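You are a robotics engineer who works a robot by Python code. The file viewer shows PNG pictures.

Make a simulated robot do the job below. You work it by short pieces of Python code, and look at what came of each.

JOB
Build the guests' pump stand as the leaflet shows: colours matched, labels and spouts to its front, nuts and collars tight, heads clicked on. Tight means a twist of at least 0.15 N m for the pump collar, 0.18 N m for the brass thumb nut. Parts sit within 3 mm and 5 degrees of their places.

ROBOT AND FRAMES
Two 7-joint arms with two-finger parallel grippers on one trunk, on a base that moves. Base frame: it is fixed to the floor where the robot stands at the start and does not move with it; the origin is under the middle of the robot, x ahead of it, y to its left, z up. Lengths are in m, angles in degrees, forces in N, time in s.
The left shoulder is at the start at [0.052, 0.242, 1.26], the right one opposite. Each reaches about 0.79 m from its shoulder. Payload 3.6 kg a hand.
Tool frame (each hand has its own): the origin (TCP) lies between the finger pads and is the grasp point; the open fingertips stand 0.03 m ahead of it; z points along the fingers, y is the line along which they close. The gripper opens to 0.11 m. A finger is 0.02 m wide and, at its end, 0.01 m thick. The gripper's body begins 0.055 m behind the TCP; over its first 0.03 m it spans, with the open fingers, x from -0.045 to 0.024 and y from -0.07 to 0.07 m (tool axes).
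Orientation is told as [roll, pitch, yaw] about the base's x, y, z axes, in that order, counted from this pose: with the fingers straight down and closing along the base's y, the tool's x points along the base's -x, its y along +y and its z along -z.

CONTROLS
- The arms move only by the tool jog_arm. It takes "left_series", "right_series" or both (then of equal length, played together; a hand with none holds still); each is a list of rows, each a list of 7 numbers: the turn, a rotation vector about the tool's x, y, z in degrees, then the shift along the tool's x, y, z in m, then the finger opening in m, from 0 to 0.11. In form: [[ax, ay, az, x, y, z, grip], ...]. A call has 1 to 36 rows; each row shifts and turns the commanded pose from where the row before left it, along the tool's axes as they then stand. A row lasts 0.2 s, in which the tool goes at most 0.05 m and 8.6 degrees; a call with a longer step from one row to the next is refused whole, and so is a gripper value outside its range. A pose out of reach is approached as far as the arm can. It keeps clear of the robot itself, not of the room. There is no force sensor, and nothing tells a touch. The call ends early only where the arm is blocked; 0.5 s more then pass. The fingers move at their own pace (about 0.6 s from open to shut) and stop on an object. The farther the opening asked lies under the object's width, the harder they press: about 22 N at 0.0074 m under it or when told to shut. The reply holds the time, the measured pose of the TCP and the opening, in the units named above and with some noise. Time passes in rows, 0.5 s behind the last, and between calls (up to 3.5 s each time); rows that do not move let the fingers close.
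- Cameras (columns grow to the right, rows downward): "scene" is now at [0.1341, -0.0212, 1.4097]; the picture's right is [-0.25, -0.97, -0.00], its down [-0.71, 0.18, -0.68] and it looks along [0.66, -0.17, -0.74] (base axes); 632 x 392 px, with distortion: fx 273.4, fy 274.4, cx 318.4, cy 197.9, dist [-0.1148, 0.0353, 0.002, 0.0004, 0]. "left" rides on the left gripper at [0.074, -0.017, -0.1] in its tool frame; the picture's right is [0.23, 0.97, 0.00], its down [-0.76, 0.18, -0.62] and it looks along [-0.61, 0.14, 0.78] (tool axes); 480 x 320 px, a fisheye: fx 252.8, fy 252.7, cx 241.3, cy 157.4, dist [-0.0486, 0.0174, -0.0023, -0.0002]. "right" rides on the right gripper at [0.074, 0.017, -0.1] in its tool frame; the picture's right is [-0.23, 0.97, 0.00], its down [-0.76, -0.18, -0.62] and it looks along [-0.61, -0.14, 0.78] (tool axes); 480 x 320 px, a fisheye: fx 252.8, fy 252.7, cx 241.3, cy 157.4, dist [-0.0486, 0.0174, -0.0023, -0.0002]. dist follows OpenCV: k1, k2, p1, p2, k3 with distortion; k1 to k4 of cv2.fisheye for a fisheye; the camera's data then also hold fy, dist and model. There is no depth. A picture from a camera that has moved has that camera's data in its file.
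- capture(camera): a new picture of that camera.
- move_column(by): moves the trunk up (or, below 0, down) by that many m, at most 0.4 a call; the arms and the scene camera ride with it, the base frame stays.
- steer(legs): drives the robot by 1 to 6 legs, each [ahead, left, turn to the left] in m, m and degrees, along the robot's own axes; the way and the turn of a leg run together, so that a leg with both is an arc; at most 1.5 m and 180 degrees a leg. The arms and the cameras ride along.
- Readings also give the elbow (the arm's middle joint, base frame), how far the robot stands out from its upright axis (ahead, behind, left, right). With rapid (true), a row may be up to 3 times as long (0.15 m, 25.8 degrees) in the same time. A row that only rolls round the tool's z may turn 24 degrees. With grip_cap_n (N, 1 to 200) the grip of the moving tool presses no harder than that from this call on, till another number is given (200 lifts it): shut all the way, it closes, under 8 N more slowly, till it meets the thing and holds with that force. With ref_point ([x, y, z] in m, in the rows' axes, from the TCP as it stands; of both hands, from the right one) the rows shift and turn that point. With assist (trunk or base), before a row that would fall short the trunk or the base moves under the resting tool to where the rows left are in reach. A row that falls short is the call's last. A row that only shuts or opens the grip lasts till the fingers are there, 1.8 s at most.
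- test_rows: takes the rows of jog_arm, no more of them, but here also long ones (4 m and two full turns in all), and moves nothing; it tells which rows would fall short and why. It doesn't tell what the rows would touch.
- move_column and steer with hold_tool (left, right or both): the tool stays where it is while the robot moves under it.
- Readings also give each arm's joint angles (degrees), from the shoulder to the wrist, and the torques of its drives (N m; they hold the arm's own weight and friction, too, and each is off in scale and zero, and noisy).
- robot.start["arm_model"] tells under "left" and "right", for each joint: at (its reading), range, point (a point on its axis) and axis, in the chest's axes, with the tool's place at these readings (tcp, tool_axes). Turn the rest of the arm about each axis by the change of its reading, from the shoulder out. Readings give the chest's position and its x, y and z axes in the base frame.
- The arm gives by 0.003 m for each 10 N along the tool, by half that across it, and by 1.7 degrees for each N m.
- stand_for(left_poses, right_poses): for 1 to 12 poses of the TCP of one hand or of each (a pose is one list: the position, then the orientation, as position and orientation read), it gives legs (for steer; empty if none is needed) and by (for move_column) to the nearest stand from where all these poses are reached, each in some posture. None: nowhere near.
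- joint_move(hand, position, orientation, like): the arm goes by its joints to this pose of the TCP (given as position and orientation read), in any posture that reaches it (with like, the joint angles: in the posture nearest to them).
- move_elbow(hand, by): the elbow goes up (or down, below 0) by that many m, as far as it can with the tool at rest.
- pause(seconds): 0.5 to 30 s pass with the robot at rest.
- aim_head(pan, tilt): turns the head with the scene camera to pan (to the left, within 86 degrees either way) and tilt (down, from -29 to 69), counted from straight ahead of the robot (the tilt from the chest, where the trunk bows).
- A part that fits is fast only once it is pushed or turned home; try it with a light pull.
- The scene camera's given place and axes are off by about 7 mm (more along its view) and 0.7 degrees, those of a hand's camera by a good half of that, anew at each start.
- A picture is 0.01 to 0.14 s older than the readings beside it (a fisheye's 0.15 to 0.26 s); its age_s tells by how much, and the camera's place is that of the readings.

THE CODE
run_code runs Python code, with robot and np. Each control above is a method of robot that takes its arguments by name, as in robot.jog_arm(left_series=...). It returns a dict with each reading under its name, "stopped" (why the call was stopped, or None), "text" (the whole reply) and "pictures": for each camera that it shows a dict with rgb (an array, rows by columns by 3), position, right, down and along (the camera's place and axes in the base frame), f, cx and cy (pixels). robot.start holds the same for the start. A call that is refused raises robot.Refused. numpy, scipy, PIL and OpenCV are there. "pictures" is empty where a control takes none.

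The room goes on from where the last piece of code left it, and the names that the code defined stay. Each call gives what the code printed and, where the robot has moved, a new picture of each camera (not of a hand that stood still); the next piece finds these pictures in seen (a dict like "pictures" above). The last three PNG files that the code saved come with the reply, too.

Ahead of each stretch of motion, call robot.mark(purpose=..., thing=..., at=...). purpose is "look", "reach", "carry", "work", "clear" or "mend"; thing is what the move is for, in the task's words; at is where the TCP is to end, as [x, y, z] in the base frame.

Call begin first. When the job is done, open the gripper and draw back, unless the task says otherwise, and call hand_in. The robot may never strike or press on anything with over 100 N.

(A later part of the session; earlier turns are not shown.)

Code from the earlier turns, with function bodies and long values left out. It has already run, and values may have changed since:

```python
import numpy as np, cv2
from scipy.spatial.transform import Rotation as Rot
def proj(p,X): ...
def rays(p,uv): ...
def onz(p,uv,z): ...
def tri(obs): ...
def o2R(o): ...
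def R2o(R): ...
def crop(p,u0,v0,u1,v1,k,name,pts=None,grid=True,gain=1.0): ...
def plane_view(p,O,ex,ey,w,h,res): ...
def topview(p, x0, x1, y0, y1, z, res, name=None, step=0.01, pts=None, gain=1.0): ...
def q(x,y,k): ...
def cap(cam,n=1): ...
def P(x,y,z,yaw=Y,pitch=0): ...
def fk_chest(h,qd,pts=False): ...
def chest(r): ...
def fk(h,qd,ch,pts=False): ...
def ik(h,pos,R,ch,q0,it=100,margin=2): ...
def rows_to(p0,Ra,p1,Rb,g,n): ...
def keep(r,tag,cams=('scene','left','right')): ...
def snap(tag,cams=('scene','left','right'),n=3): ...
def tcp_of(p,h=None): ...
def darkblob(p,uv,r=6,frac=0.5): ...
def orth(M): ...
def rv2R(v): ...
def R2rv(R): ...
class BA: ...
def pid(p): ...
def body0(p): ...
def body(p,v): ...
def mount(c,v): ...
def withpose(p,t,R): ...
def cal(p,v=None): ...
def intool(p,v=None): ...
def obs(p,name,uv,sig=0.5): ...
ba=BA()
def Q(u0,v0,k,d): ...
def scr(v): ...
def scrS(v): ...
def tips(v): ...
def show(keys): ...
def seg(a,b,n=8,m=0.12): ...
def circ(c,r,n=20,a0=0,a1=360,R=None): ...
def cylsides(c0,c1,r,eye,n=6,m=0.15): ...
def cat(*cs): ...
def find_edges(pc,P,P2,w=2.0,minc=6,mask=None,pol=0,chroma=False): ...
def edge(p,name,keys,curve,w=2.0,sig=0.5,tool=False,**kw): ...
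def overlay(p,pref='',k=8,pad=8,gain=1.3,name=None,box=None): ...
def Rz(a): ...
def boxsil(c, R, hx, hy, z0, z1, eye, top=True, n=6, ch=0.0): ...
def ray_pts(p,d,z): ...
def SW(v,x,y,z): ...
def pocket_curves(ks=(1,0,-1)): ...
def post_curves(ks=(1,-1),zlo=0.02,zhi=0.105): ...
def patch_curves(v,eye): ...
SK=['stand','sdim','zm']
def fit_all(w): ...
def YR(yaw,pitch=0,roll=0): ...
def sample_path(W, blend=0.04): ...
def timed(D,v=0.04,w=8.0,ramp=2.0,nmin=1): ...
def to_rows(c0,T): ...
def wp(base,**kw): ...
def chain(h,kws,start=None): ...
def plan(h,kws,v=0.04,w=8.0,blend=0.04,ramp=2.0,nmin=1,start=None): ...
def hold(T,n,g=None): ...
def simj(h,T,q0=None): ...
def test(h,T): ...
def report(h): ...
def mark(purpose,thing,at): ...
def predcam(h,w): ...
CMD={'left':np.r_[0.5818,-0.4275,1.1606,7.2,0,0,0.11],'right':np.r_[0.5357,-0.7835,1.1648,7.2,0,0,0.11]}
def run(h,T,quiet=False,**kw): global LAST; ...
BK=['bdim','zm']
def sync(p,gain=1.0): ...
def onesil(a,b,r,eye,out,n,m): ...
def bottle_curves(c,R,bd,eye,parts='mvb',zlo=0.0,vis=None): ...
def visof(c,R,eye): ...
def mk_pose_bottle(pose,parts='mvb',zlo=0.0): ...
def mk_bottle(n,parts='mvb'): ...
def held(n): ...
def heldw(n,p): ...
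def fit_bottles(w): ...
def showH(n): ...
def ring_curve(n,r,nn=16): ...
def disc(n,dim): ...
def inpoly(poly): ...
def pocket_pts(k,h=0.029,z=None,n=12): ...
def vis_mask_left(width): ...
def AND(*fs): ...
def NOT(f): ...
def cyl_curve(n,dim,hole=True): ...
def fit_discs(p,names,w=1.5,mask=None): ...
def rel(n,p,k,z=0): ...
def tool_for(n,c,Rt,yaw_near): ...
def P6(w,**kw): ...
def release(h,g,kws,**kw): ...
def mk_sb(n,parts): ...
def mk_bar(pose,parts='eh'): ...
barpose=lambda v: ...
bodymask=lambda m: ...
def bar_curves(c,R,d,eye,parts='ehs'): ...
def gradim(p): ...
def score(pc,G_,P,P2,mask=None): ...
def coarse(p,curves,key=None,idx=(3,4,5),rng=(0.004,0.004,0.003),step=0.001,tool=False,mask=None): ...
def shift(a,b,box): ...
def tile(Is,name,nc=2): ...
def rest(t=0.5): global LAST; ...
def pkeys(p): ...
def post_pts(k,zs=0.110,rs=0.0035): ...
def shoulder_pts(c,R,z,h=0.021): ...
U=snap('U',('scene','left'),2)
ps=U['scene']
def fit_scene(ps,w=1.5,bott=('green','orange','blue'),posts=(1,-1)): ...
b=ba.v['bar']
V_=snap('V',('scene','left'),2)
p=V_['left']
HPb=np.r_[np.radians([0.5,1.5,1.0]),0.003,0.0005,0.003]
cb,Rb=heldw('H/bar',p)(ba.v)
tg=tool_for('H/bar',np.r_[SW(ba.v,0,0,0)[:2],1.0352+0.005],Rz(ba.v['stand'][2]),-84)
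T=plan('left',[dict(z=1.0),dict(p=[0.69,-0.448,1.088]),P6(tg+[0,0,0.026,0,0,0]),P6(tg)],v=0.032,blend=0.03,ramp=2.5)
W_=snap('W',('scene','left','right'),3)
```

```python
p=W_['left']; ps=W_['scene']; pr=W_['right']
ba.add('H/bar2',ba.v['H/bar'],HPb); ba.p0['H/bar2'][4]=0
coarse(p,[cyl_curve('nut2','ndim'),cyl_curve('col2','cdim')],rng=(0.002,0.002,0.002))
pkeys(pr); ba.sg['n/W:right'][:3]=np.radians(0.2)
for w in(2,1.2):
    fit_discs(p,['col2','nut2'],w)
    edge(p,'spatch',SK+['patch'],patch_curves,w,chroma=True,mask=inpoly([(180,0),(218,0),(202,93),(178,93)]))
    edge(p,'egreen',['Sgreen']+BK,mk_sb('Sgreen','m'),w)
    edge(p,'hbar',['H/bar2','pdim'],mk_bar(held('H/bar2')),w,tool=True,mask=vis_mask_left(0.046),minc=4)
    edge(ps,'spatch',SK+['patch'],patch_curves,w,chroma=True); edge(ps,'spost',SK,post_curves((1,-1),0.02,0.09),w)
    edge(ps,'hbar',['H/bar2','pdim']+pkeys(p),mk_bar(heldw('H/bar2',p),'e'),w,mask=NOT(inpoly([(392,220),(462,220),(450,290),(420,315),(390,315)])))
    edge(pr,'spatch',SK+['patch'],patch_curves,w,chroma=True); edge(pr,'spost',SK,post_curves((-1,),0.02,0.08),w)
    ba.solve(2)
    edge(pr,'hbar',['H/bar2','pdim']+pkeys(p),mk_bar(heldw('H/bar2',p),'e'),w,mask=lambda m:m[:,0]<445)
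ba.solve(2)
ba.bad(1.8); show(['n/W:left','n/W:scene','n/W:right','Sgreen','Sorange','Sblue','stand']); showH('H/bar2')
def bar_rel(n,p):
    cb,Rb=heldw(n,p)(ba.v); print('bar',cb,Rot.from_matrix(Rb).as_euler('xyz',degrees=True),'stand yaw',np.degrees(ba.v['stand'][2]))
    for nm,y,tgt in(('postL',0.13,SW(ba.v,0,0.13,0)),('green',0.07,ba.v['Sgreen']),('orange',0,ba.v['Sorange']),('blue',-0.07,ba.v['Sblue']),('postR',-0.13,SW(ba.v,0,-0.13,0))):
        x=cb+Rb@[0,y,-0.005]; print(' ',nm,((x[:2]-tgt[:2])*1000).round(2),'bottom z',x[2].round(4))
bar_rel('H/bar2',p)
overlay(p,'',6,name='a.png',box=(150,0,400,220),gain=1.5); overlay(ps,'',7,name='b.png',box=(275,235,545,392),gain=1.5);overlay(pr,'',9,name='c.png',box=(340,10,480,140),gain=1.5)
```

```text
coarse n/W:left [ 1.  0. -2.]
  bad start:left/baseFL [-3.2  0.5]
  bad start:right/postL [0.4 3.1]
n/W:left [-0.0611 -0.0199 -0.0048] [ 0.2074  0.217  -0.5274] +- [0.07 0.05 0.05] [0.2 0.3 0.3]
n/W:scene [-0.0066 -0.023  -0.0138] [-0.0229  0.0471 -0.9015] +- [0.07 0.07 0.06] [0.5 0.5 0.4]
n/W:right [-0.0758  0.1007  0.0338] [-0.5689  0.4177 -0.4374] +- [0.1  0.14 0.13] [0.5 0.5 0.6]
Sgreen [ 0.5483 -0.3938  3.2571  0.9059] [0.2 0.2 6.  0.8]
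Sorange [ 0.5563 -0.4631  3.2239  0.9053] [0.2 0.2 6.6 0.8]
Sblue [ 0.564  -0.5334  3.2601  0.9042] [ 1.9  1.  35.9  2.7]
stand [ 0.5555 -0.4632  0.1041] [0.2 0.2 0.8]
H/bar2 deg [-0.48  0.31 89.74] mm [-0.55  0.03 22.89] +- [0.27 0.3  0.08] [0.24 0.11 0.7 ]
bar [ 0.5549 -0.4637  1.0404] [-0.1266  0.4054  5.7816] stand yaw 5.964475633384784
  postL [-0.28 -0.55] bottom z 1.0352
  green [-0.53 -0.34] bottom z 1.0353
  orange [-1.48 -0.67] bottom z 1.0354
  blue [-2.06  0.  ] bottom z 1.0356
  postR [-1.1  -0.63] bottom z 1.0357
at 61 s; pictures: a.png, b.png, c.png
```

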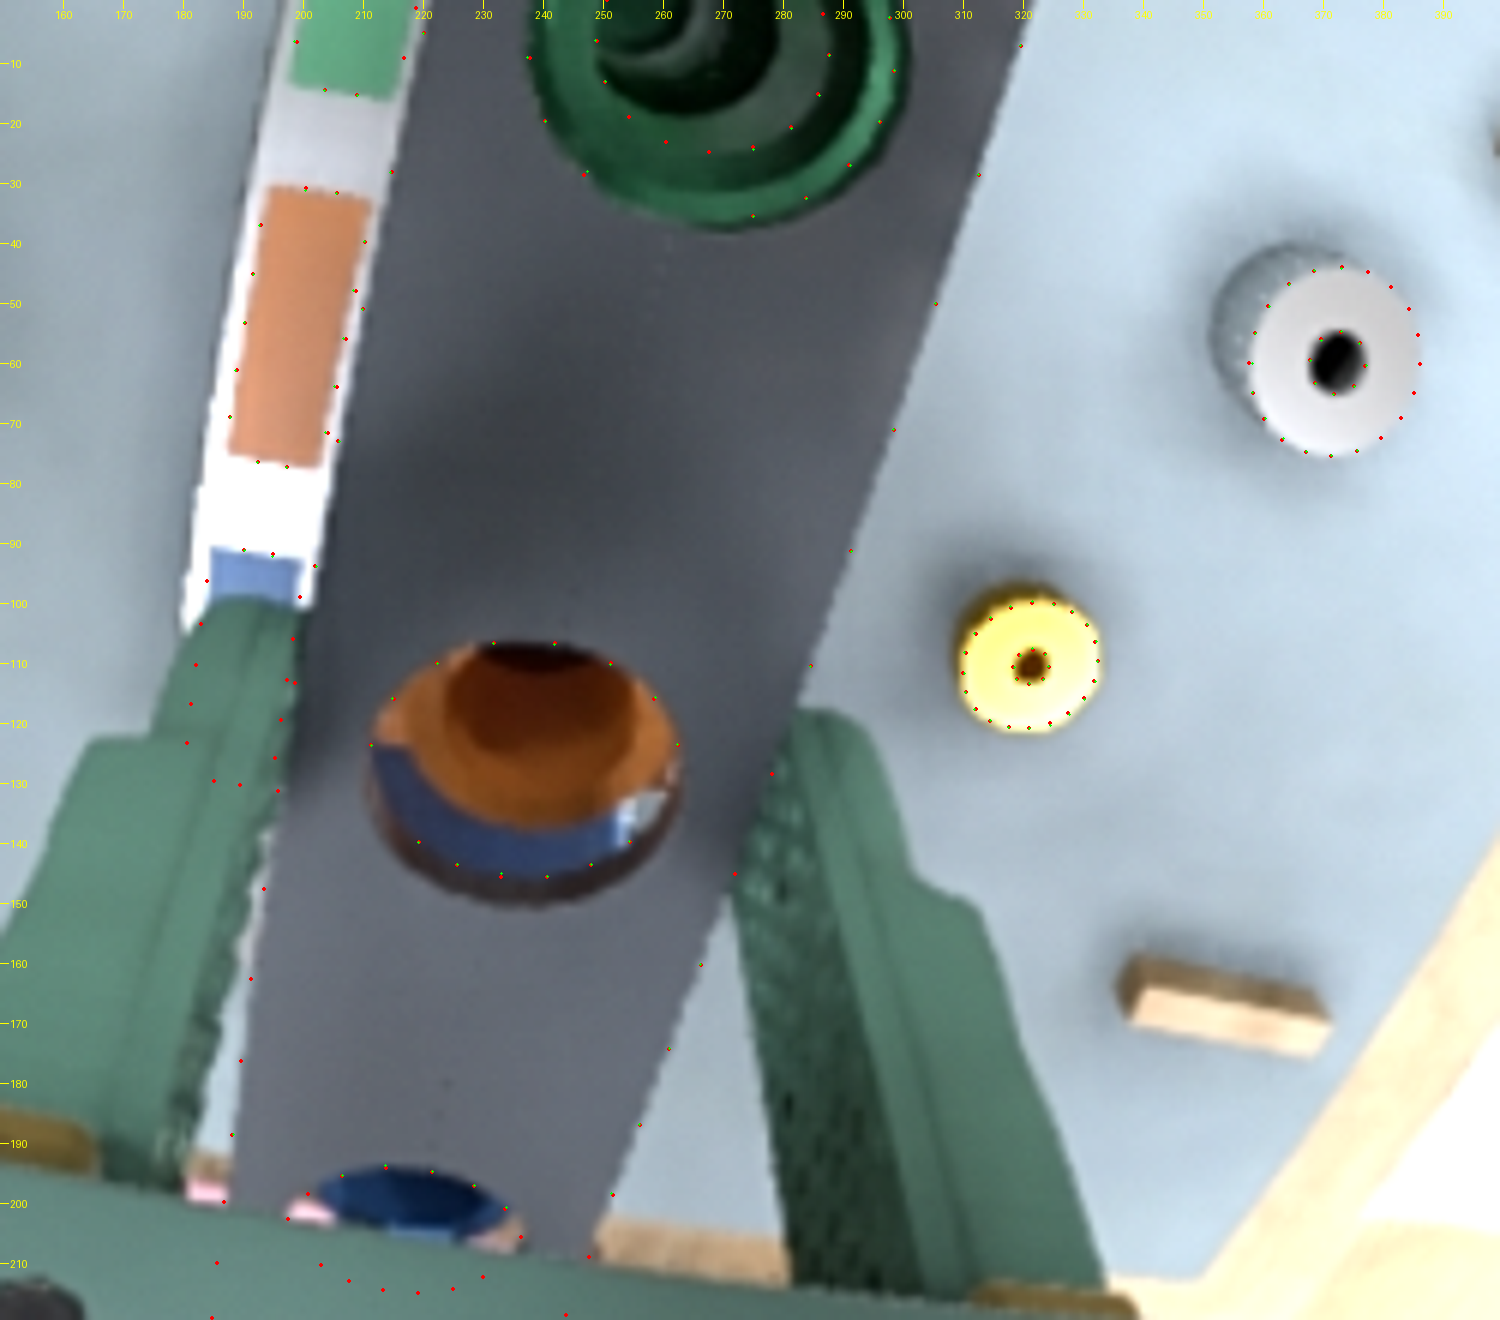

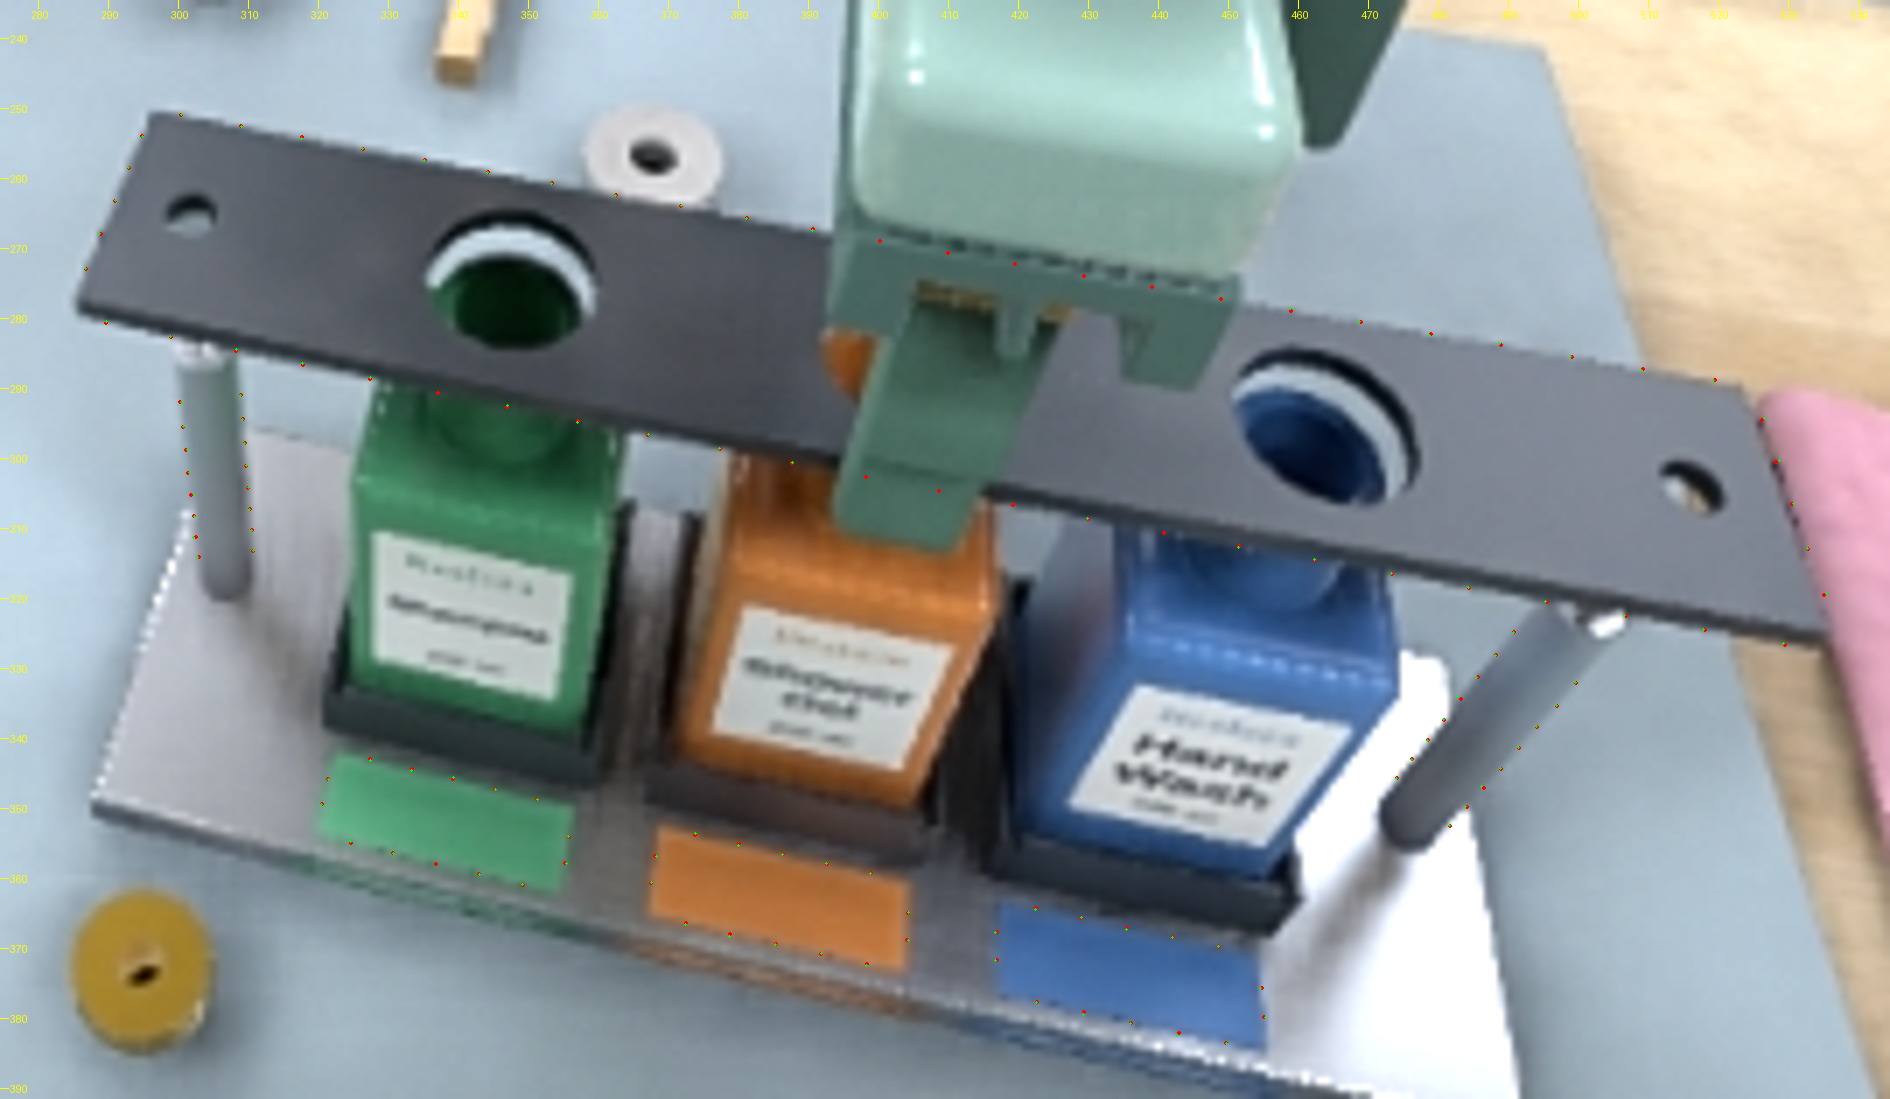

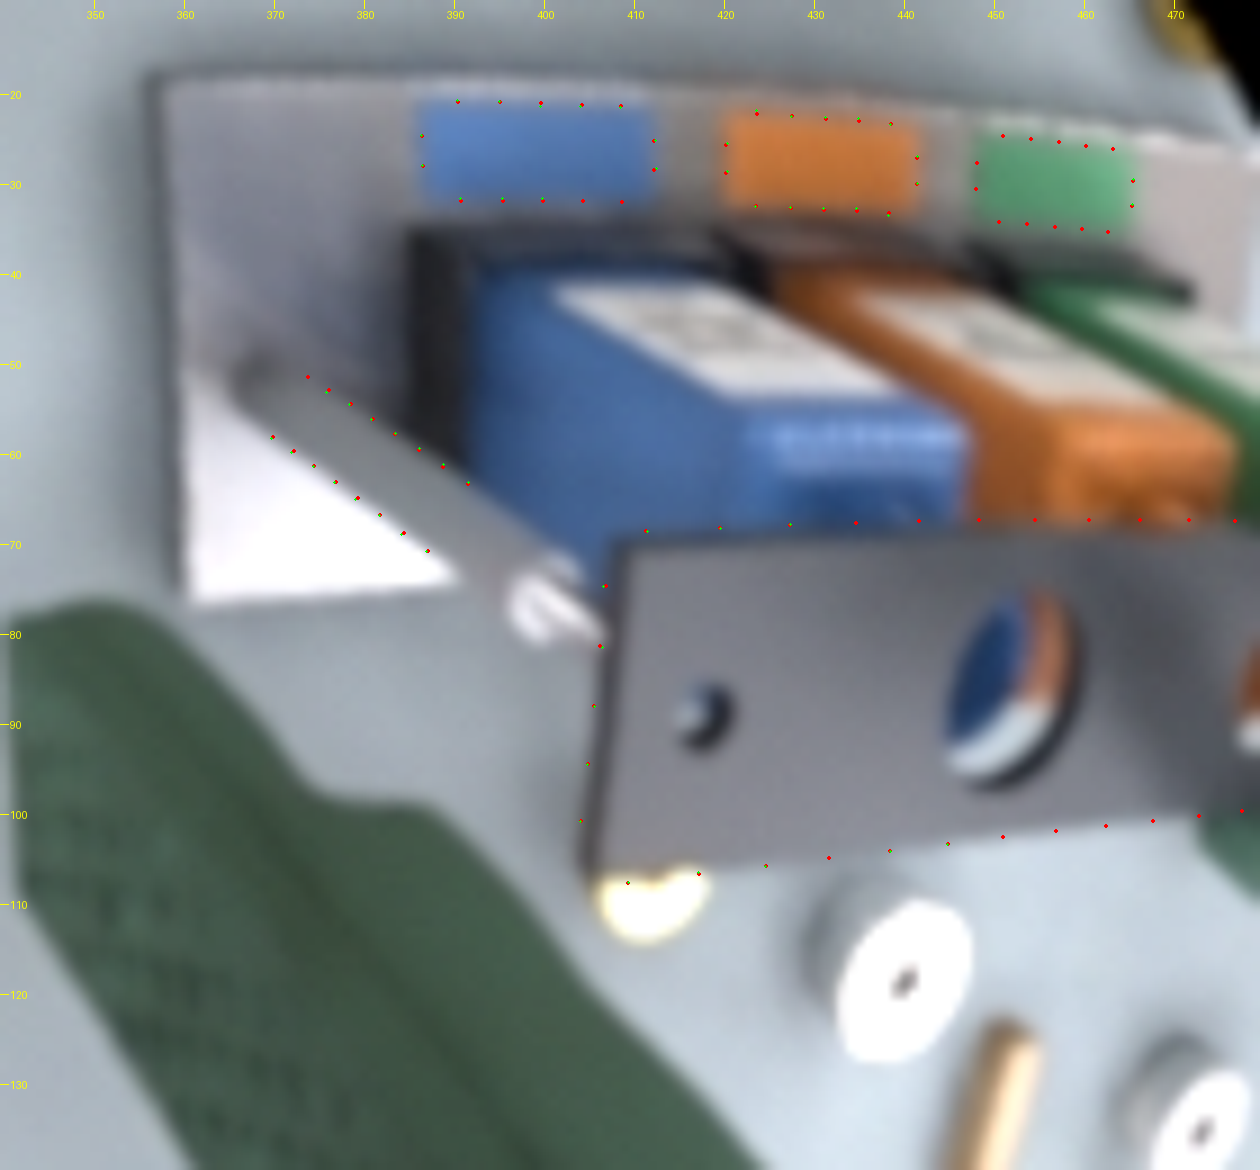

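```python
sync(p)
tg=tool_for('H/bar2',np.r_[SW(ba.v,0,0,0)[:2]+[0.0004,0],1.0318+0.0049],Rz(ba.v['stand'][2]+np.radians(0.05)),-84); print(tg)
T=plan('left',[P6(tg)],v=0.004,ramp=1,nmin=2); run('left',T,quiet=True); rest()
def fit_bar_view(tag,hn):
    X=snap(tag,('scene','left'),2); p=X['left']; ps=X['scene']
    coarse(p,[cyl_curve('nut2','ndim'),cyl_curve('col2','cdim')],rng=(0.002,0.002,0.003))
    for w in(1.8,1.2):
        fit_discs(p,['col2','nut2'],w)
        edge(p,'spatch',SK+['patch'],patch_curves,w,chroma=True,mask=inpoly([(175,0),(217,0),(201,93),(175,93)]))
        edge(p,'egreen',['Sgreen']+BK,mk_sb('Sgreen','m'),w)
        edge(p,'hbar',[hn,'pdim'],mk_bar(held(hn)),w,tool=True,mask=vis_mask_left(0.046),minc=4)
        edge(ps,'spatch',SK+['patch'],patch_curves,w,chroma=True); edge(ps,'spost',SK,post_curves((1,-1),0.02,0.07),w)
        edge(ps,'hbar',[hn,'pdim']+pkeys(p),mk_bar(heldw(hn,p),'e'),w,mask=NOT(inpoly([(385,220),(462,220),(450,310),(420,335),(380,335)])))
        ba.solve(3,free=['n/'+pid(p),'n/'+pid(ps),hn])
    showH(hn); show(['n/'+pid(p)]); bar_rel(hn,p); return X
X1=fit_bar_view('X1','H/bar2')
crop(X1['left'],180,0,330,220,6,'a.png',gain=1.6)
```

```text
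sync mm [-0.7 -0.7  0.2] deg(y,p,r) [-0.07  0.19 -0.11]
[  0.5556  -0.4627   1.0596 -83.7233   0.1041   0.5045]
t62.8 left cmd [ 0.5556 -0.4627  1.0596] [-83.7   0.1   0.5] err mm [ 0.8 -0.8  0.8] deg [-0.2  0.2  0.1] w 0.0455 stop None
    q [129.8, 6.0, -105.0, 103.6, 143.1, -87.4, 24.3] tq [12.48, -0.23, 4.27, -3.4, 0.04, 0.04, 0.25] chest z 1.1696 elb [0.4934, -0.1899, 1.316]
coarse n/X1:left [0. 0. 0.]
H/bar2 deg [-0.36  0.35 89.78] mm [-0.54 -0.03 22.8 ] +- [0.2  0.21 0.05] [0.07 0.05 0.12]
n/X1:left [ 0.0086 -0.0077 -0.0387] [ 0.4601  0.2028 -0.8532] +- [0.06 0.05 0.05] [0.1 0.2 0.2]
bar [ 0.5568 -0.4639  1.0363] [0.0068 0.2021 6.2116] stand yaw 5.964475633384784
  postL [ 0.74 -0.76] bottom z 1.0313
  green [ 0.93 -0.51] bottom z 1.0313
  orange [ 0.5  -0.78] bottom z 1.0313
  blue [ 0.44 -0.05] bottom z 1.0313
  postR [ 1.85 -0.64] bottom z 1.0313
at 63 s; pictures: scene, left, a.png
```

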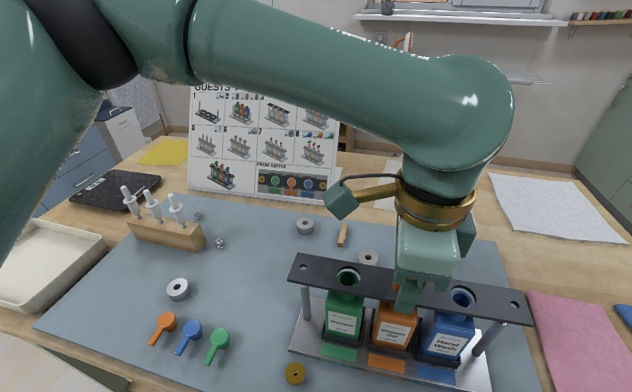

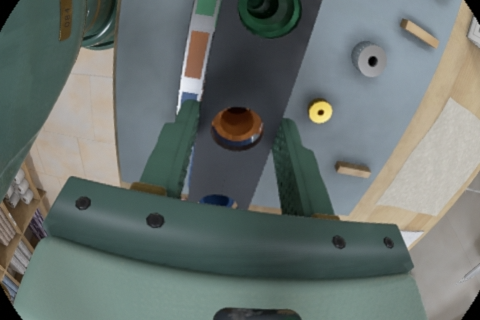

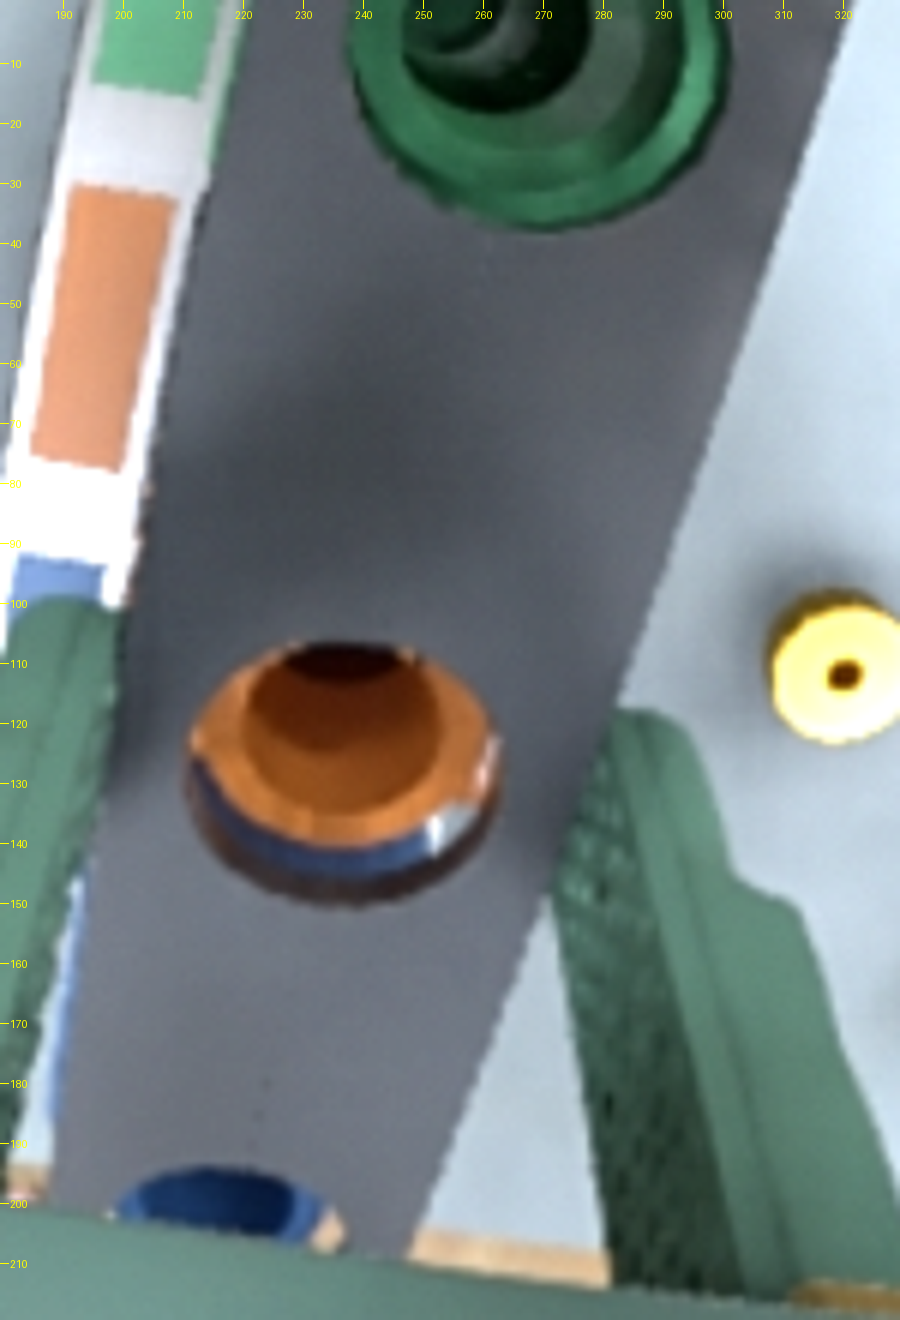

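```python
p=X1['left']; sync(p)
tg=tool_for('H/bar2',np.r_[SW(ba.v,0,0,0)[:2]+[0.0004,0],1.027+0.0049],Rz(ba.v['stand'][2]+np.radians(0.03)),-84); print(tg)
T=plan('left',[P6(tg+[0,0,0.004,0,0,0]),P6(tg)],v=0.002,ramp=1,blend=0.0005,nmin=3); print(len(T)); run('left',T,quiet=True); rest()
X2=fit_bar_view('X2','H/bar2')
crop(X2['left'],180,0,330,220,6,'a.png',gain=1.6)
```

```text
sync mm [ 1.1 -0.7 -0.5] deg(y,p,r) [ 0.15 -0.09 -0.26]
[  0.5557  -0.4626   1.0547 -83.7854   0.004    0.448 ]
4
t64.1 left cmd [ 0.5557 -0.4626  1.0547] [-83.8   0.    0.4] err mm [0.5 0.8 1.9] deg [-0.1 -0.2 -0.1] w 0.0455 stop None
    q [129.4, 6.3, -105.1, 104.4, 142.0, -86.7, 24.5] tq [12.36, -1.08, 3.7, -3.22, 0.0, -0.12, 0.33] chest z 1.1697 elb [0.4922, -0.1873, 1.3182]
coarse n/X2:left [-1.  0.  0.]
H/bar2 deg [-0.42  0.21 89.78] mm [-0.52 -0.03 22.85] +- [0.17 0.18 0.04] [0.06 0.04 0.1 ]
n/X2:left [-0.1663  0.0559  0.1252] [-0.3074  0.0378 -0.6429] +- [0.06 0.04 0.04] [0.1 0.1 0.2]
bar [ 0.5564 -0.4628  1.0326] [-0.4047 -0.0984  6.1401] stand yaw 5.964475633384784
  postL [0.5  0.32] bottom z 1.0266
  green [0.62 0.57] bottom z 1.0271
  orange [0.1  0.29] bottom z 1.0276
  blue [-0.05  1.01] bottom z 1.0281
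  postR [1.29 0.41] bottom z 1.0285
at 64 s; pictures: scene, left, a.png
```

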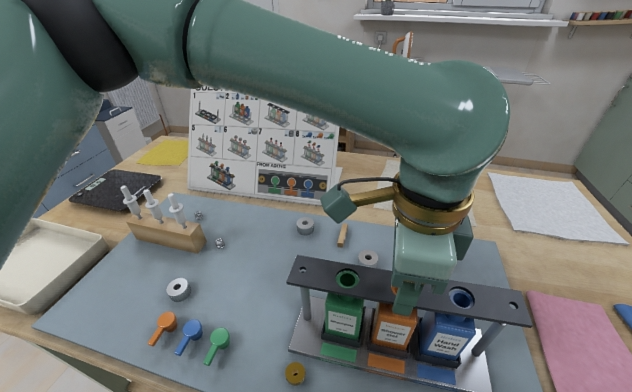

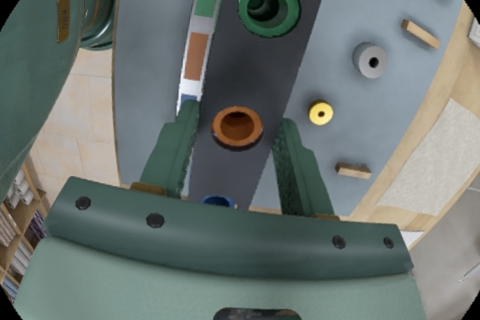

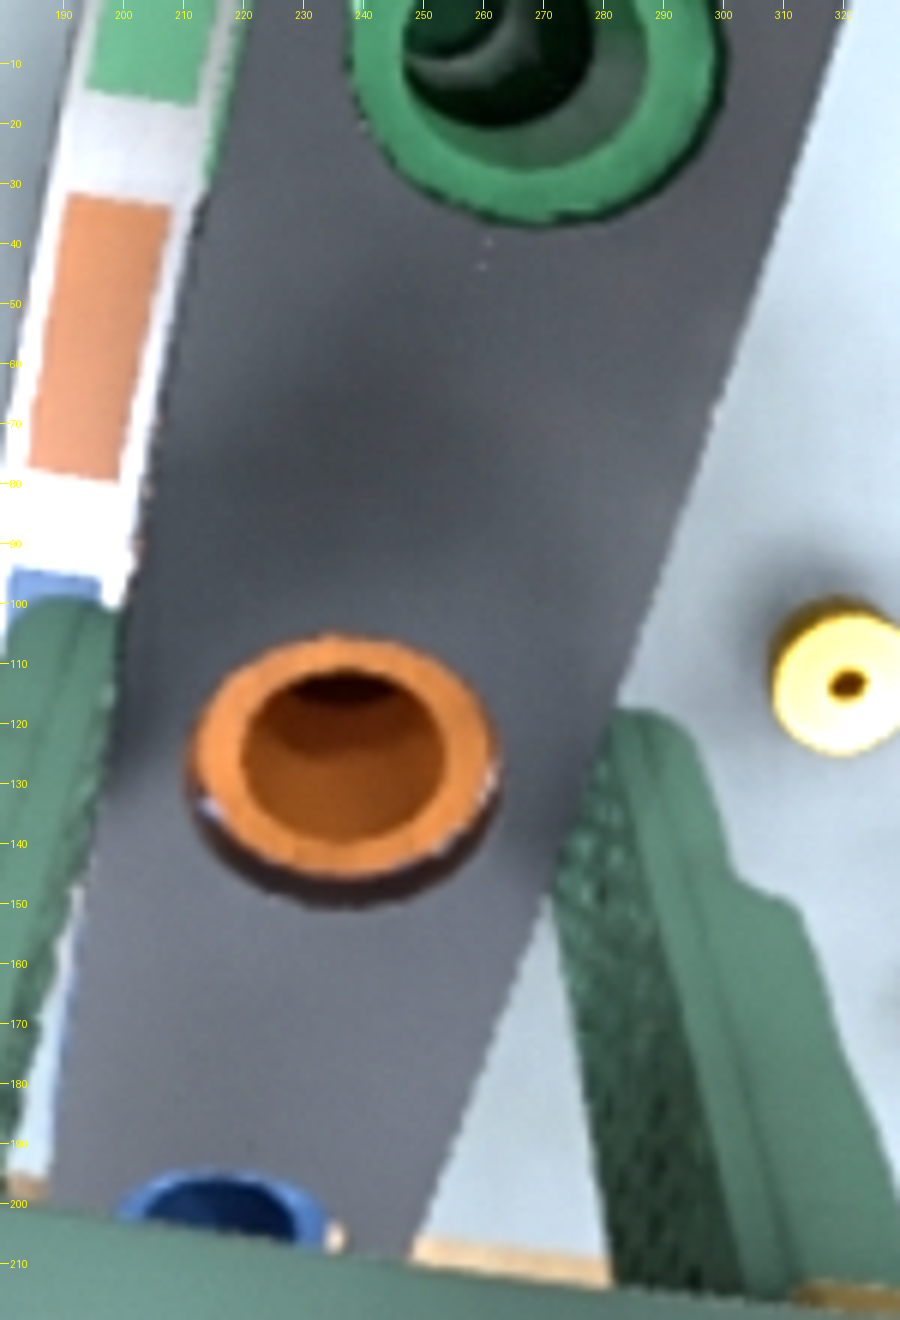

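```python
p=X2['left']; sync(p)
tg=tool_for('H/bar2',np.r_[SW(ba.v,0,0,0)[:2]+[0.0002,0.0001],1.0205+0.0049],Rz(ba.v['stand'][2]+np.radians(0.03)),-84); print(tg)
T=plan('left',[P6(tg+[0,0,0.0063,0,0,0]),P6(tg)],v=0.0022,ramp=1,blend=0.0003,nmin=3); print(len(T)); run('left',T,quiet=True); rest()
X3=fit_bar_view('X3','H/bar2')
crop(X3['scene'],275,240,545,350,7,'a.png',gain=1.6)
```

```text
sync mm [0.5 0.5 0.7] deg(y,p,r) [ 0.14 -0.27  0.05]
[  0.5555  -0.4626   1.0483 -83.7857   0.1348   0.3972]
5
t65.7 left cmd [ 0.5555 -0.4626  1.0483] [-83.8   0.1   0.4] err mm [ 0.3 -0.3  1.2] deg [0.1 0.  0.2] w 0.0454 stop None
    q [128.7, 6.0, -105.6, 104.7, 141.1, -86.1, 24.8] tq [12.25, -1.26, 3.54, -2.87, 0.15, -0.1, 0.24] chest z 1.1697 elb [0.4949, -0.1891, 1.3177]
coarse n/X3:left [0. 0. 0.]
H/bar2 deg [-0.35  0.08 89.76] mm [-0.47 -0.08 22.83] +- [0.17 0.17 0.04] [0.06 0.04 0.09]
n/X3:left [-0.0852 -0.1162 -0.1104] [ 0.0324  0.0113 -1.0628] +- [0.06 0.05 0.05] [0.1 0.1 0.2]
bar [ 0.5556 -0.4629  1.0249] [-0.1102 -0.2054  6.0874] stand yaw 5.964475633384784
  postL [-0.18  0.28] bottom z 1.0196
  green [-0.12  0.52] bottom z 1.0197
  orange [-0.69  0.23] bottom z 1.0199
  blue [-0.91  0.94] bottom z 1.02
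  postR [0.37 0.34] bottom z 1.0201
at 66 s; pictures: scene, left, a.png
```

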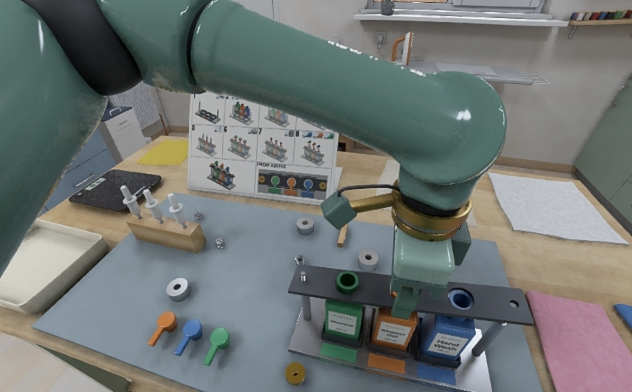

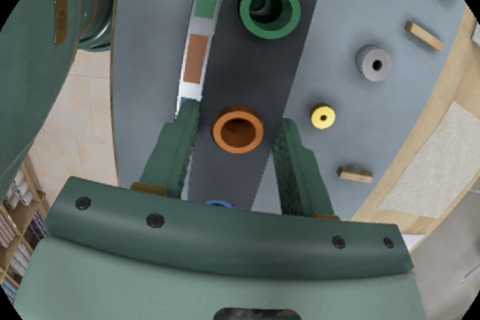

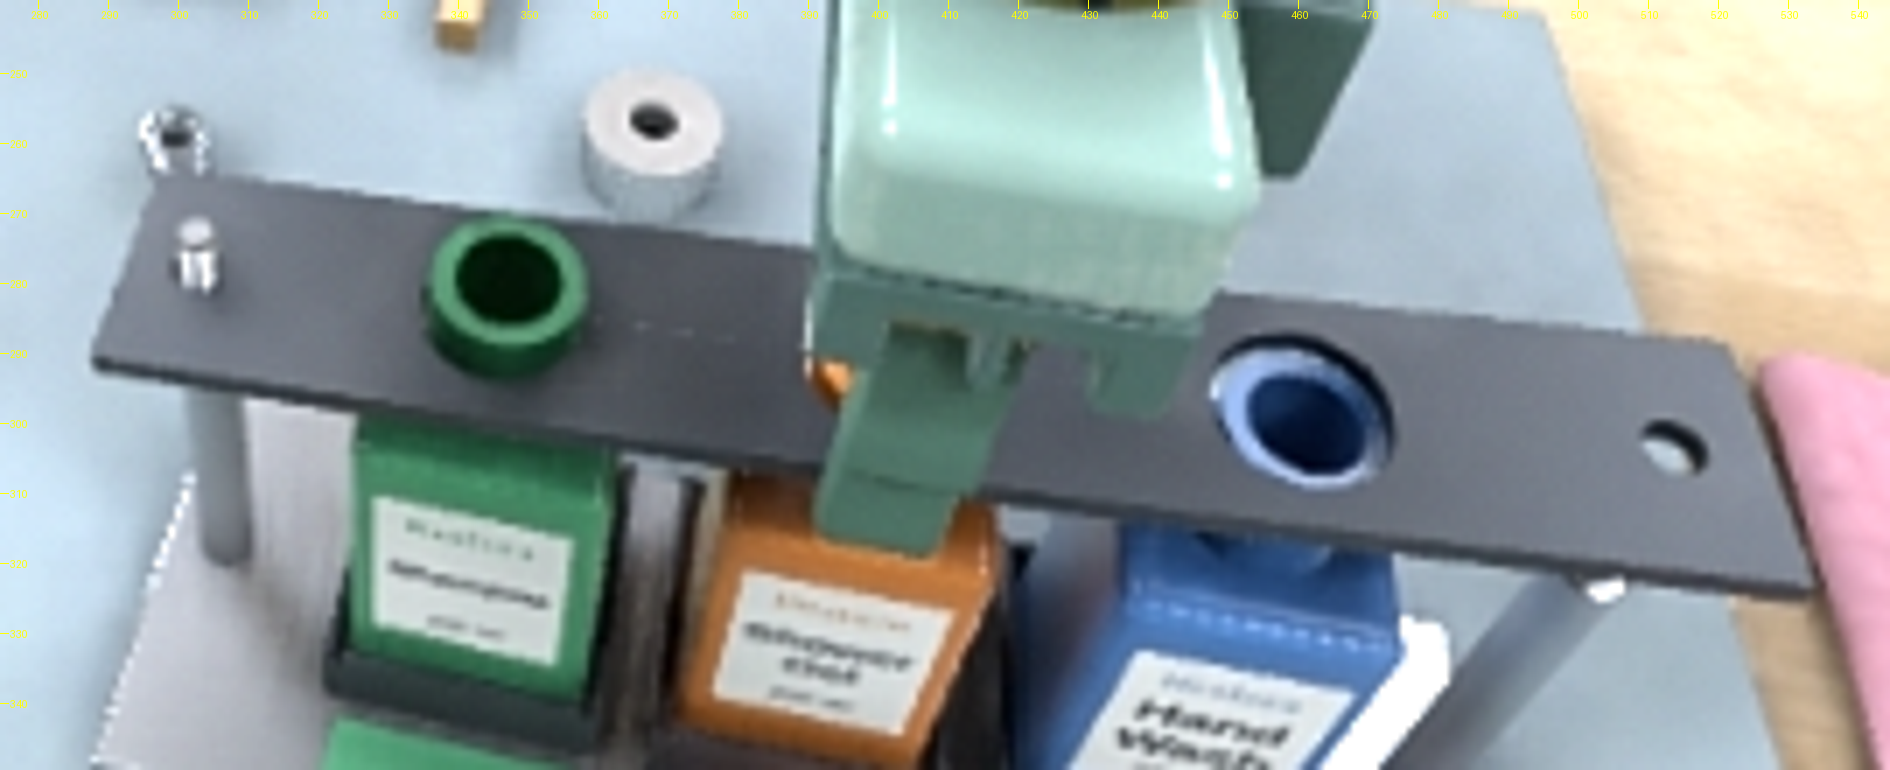

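```python
p=X3['left']; ps=X3['scene']
ba.drop(lambda n:n in('X3:left/hbar','X3:scene/hbar'))
ba.add('H/bar3',ba.v['H/bar2'],np.r_[np.radians([6,6,1]),0.003,0.0005,0.003]); ba.p0['H/bar3'][4]=0
X3.update(snap('X3',('right',),3)); pr=X3['right']; pkeys(pr); ba.sg['n/X3:right'][:3]=np.radians(0.2)
edge(pr,'spatch',SK+['patch'],patch_curves,2,chroma=True); edge(pr,'spost',SK,post_curves((-1,),0.02,0.08),2); ba.solve(3,free=['n/X3:right'])
cs=Q(275,240,7,dict(FL=(93,357),FR=(1812,588),BR=(1727,343),BL=(163,176)))
def corner(v,k):
    cb,Rb=heldw('H/bar3',p)(v); a,b={'FL':(-1,1),'FR':(-1,-1),'BR':(1,-1),'BL':(1,1)}[k]; return cb+Rb@[a*0.023,b*0.145,0]
ba.term('tmp',['H/bar3'],lambda v:np.concatenate([proj(cal(ps,v),corner(v,k))[0]-cs[k] for k in cs])/0.5)
ba.solve(5,free=['H/bar3']); showH('H/bar3'); ba.drop(lambda n:n=='tmp')
for w in(2.5,1.5,1.2):
    edge(p,'hbar',['H/bar3','pdim'],mk_bar(held('H/bar3'),'e'),w,tool=True,mask=vis_mask_left(0.046),minc=4)
    edge(ps,'hbar',['H/bar3','pdim']+pkeys(p),mk_bar(heldw('H/bar3',p),'e'),w,mask=NOT(inpoly([(385,220),(462,220),(450,310),(420,335),(380,335)])))
    edge(pr,'hbar',['H/bar3','pdim']+pkeys(p),mk_bar(heldw('H/bar3',p),'e'),w,mask=lambda m:m[:,0]<445)
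    edge(ps,'eblue',['Sblue']+BK,mk_sb('Sblue','m'),w)
    ba.solve(3,free=['H/bar3','n/X3:left','Sblue'])
showH('H/bar3'); show(['Sblue']); bar_rel('H/bar3',p)
cb,Rb=heldw('H/bar3',p)(ba.v)
pts=np.vstack([circ(cb+Rb@[0,-0.07,0],0.015,24,R=Rb)[0],circ(cb+Rb@[0,-0.13,0],0.0046,12,R=Rb)[0],circ(SW(ba.v,0,-0.13,0.1315),0.0035,8)[0]])
tile([crop(ps,440,275,540,335,12,None,pts=proj(cal(ps),pts),gain=1.6),crop(pr,385,55,470,115,12,None,pts=proj(cal(pr),pts),gain=1.6)],'a.png',1)
crop(p,170,0,320,220,7,'b.png',gain=1.6)
```

```text
H/bar3 deg [-6.09 -3.3  89.73] mm [ 0.11  0.56 22.5 ] +- [1.14 1.12 0.59] [1.02 0.36 0.65]
H/bar3 deg [-5.07 -3.44 89.89] mm [-0.22 -0.36 21.07] +- [0.38 0.39 0.09] [0.22 0.09 0.28]
Sblue [ 0.5645 -0.5337  3.2722  0.9038] [ 1.5  0.7 31.3  2.1]
bar [ 0.5554 -0.4626  1.0273] [-5.3602  0.6361  6.2822] stand yaw 5.964475633384784
  postL [-0.96 -0.51] bottom z 1.0102
  green [-0.66  0.02] bottom z 1.0158
  orange [-0.96  0.07] bottom z 1.0223
  blue [-1.47  1.45] bottom z 1.0288
  postR [0.62 0.8 ] bottom z 1.0344
at 66 s; pictures: a.png, b.png
```

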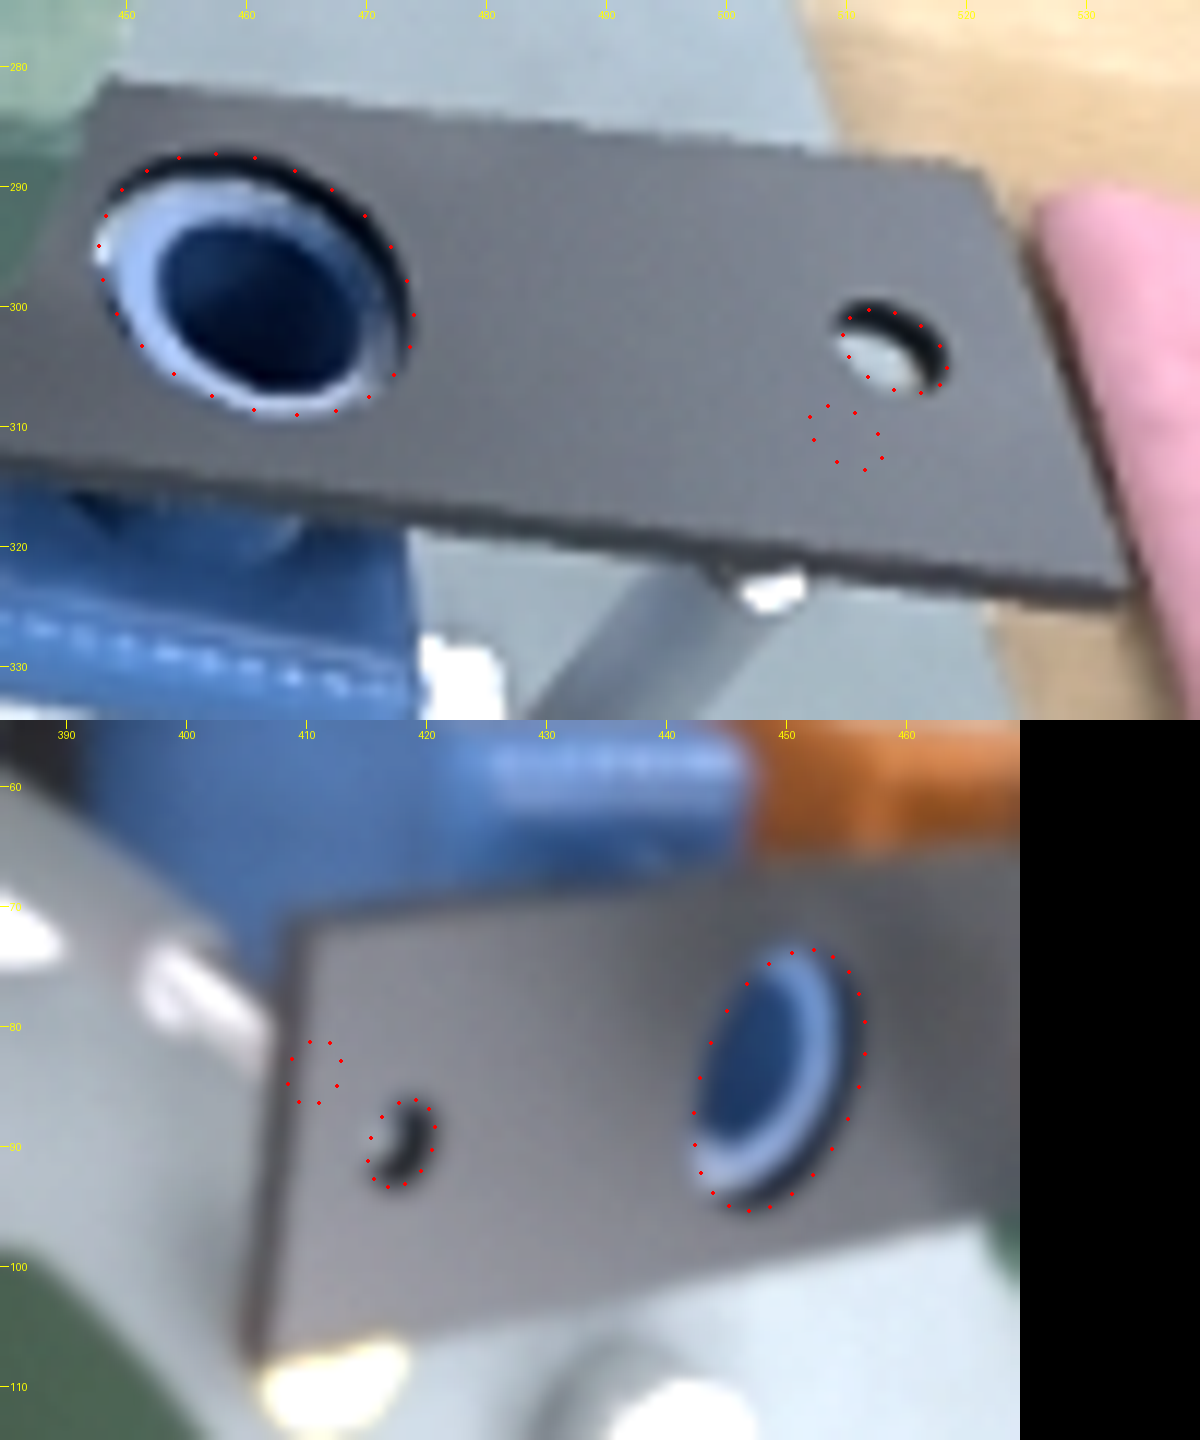

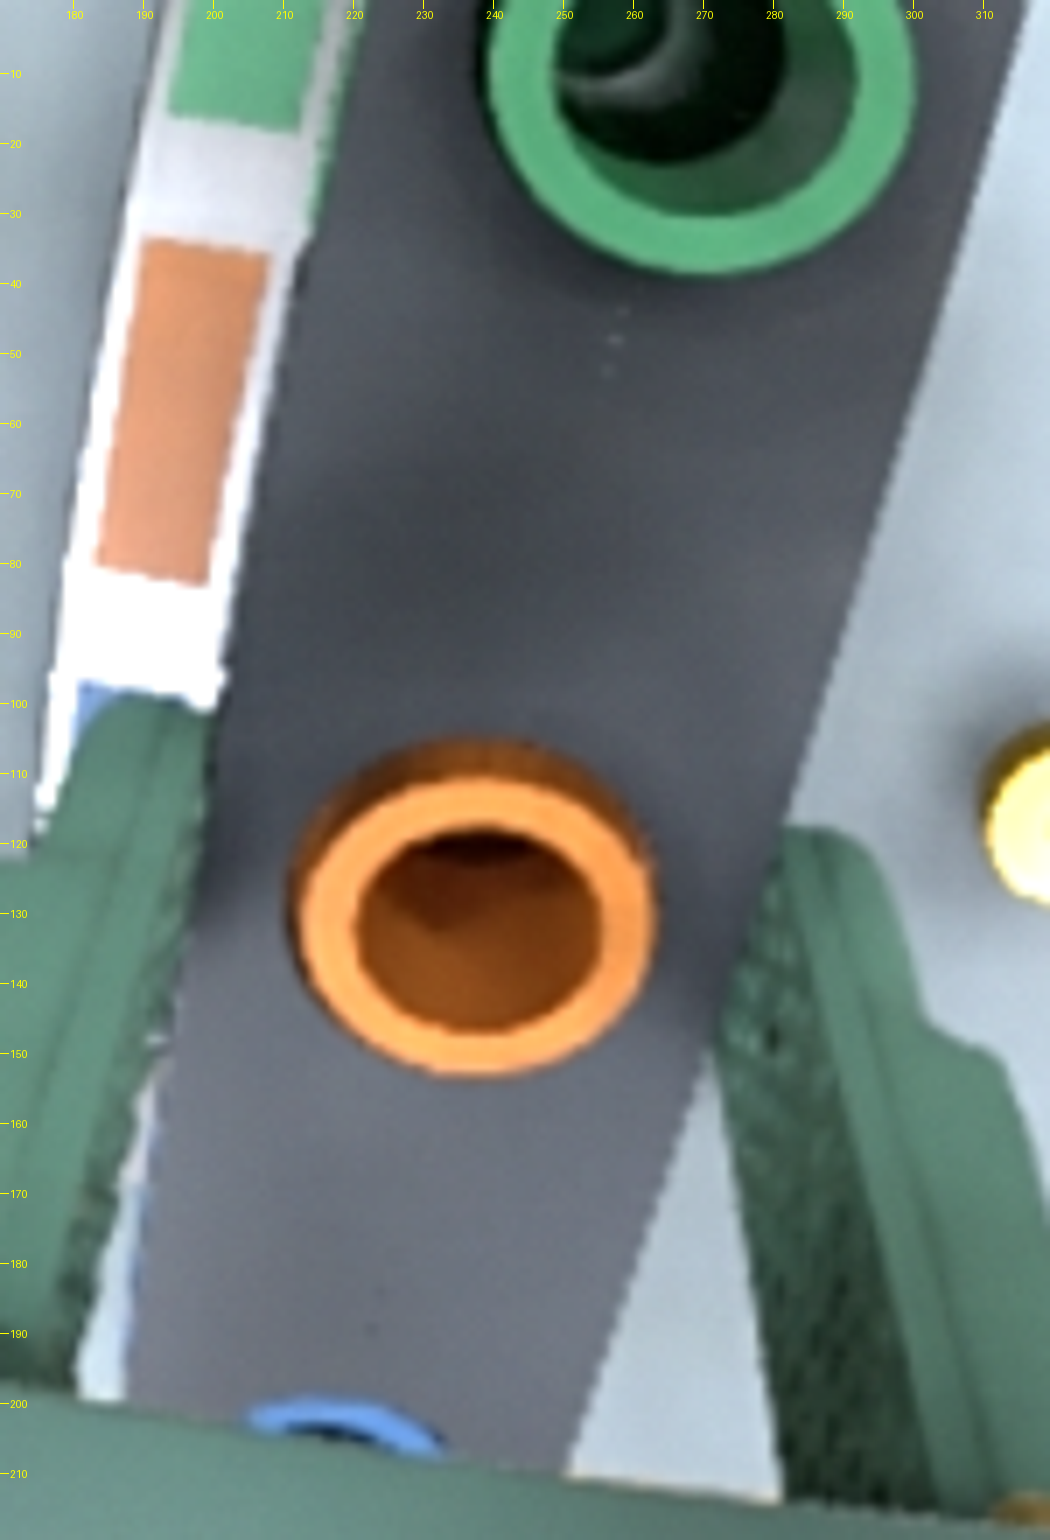

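```python
for n in('Sgreen','Sorange','Sblue'): ba.term('tie/'+n,[n,'zm','sdim'],lambda v,n=n:(v[n][3:]-v['zm']-v['sdim'][3])/0.0002)
ba.sg['n/X2:left'][:]*=1; ba.drop(lambda n:n=='X2:scene/hbar')
ba.solve(3); show(['Sgreen','Sorange','Sblue','stand','sdim','zm']); showH('H/bar3'); bar_rel('H/bar3',p)
def bar_target(tilt,zL,dL=(0,0),dR=(0,0)):
    # left hole's lower centre on the left stud at height zL; right hole over the right stud
    a=SW(ba.v,0,0.13,0)[:2]+dL; b=SW(ba.v,0,-0.13,0)[:2]+dR; yaw=np.arctan2((a-b)[1],(a-b)[0])-np.pi/2
    R=Rz(yaw)@rv2R([np.radians(tilt),0,0]); c=np.r_[a,zL]-R@[0,0.13,-0.005]; return c,R
sync(p)
c,R=bar_target(-2.4,1.022,(0,-0.0003),(0.0004,0))
tg=tool_for('H/bar3',c,R,-84); print(tg,CMD['left'])
```

```text
Sgreen [ 0.5484 -0.3938  3.2563  0.9061] [0.2 0.2 5.9 0.7]
Sorange [ 0.5563 -0.4631  3.2252  0.9058] [0.2 0.2 6.7 0.7]
Sblue [ 0.5629 -0.5331  3.2447  0.906 ] [ 0.3  0.3 17.8  0.7]
stand [ 0.5556 -0.4632  0.1043] [0.2 0.2 0.8]
sdim [0.0294 0.0699 0.0315 0.0123 0.1296 0.1298 0.0063 0.004  0.1075] [0.1 0.1 0.4 0.3 0.1 0.4 0.  3.  3. ]
zm [0.8937] [0.7]
H/bar3 deg [-4.77 -3.9  89.91] mm [-0.11 -0.31 21.7 ] +- [0.42 0.44 0.11] [0.33 0.13 0.72]
bar [ 0.5554 -0.4625  1.0266] [-5.4548  0.1445  6.3202] stand yaw 5.977340398229584
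  postL [-0.88 -0.4 ] bottom z 1.0093
  green [-0.63  0.11] bottom z 1.015
  orange [-0.85  0.16] bottom z 1.0216
  blue [0.24 0.85] bottom z 1.0283
  postR [0.6  0.94] bottom z 1.034
sync mm [0.  0.3 0.1] deg(y,p,r) [ 0.15 -0.07  0.02]
[  0.556   -0.4642   1.0541 -83.8868   3.12     0.5592] [  0.5556  -0.4624   1.0483 -83.6388   0.0653   0.4125   0.037 ]
at 66 s; pictures: none, as the robot has not moved
```

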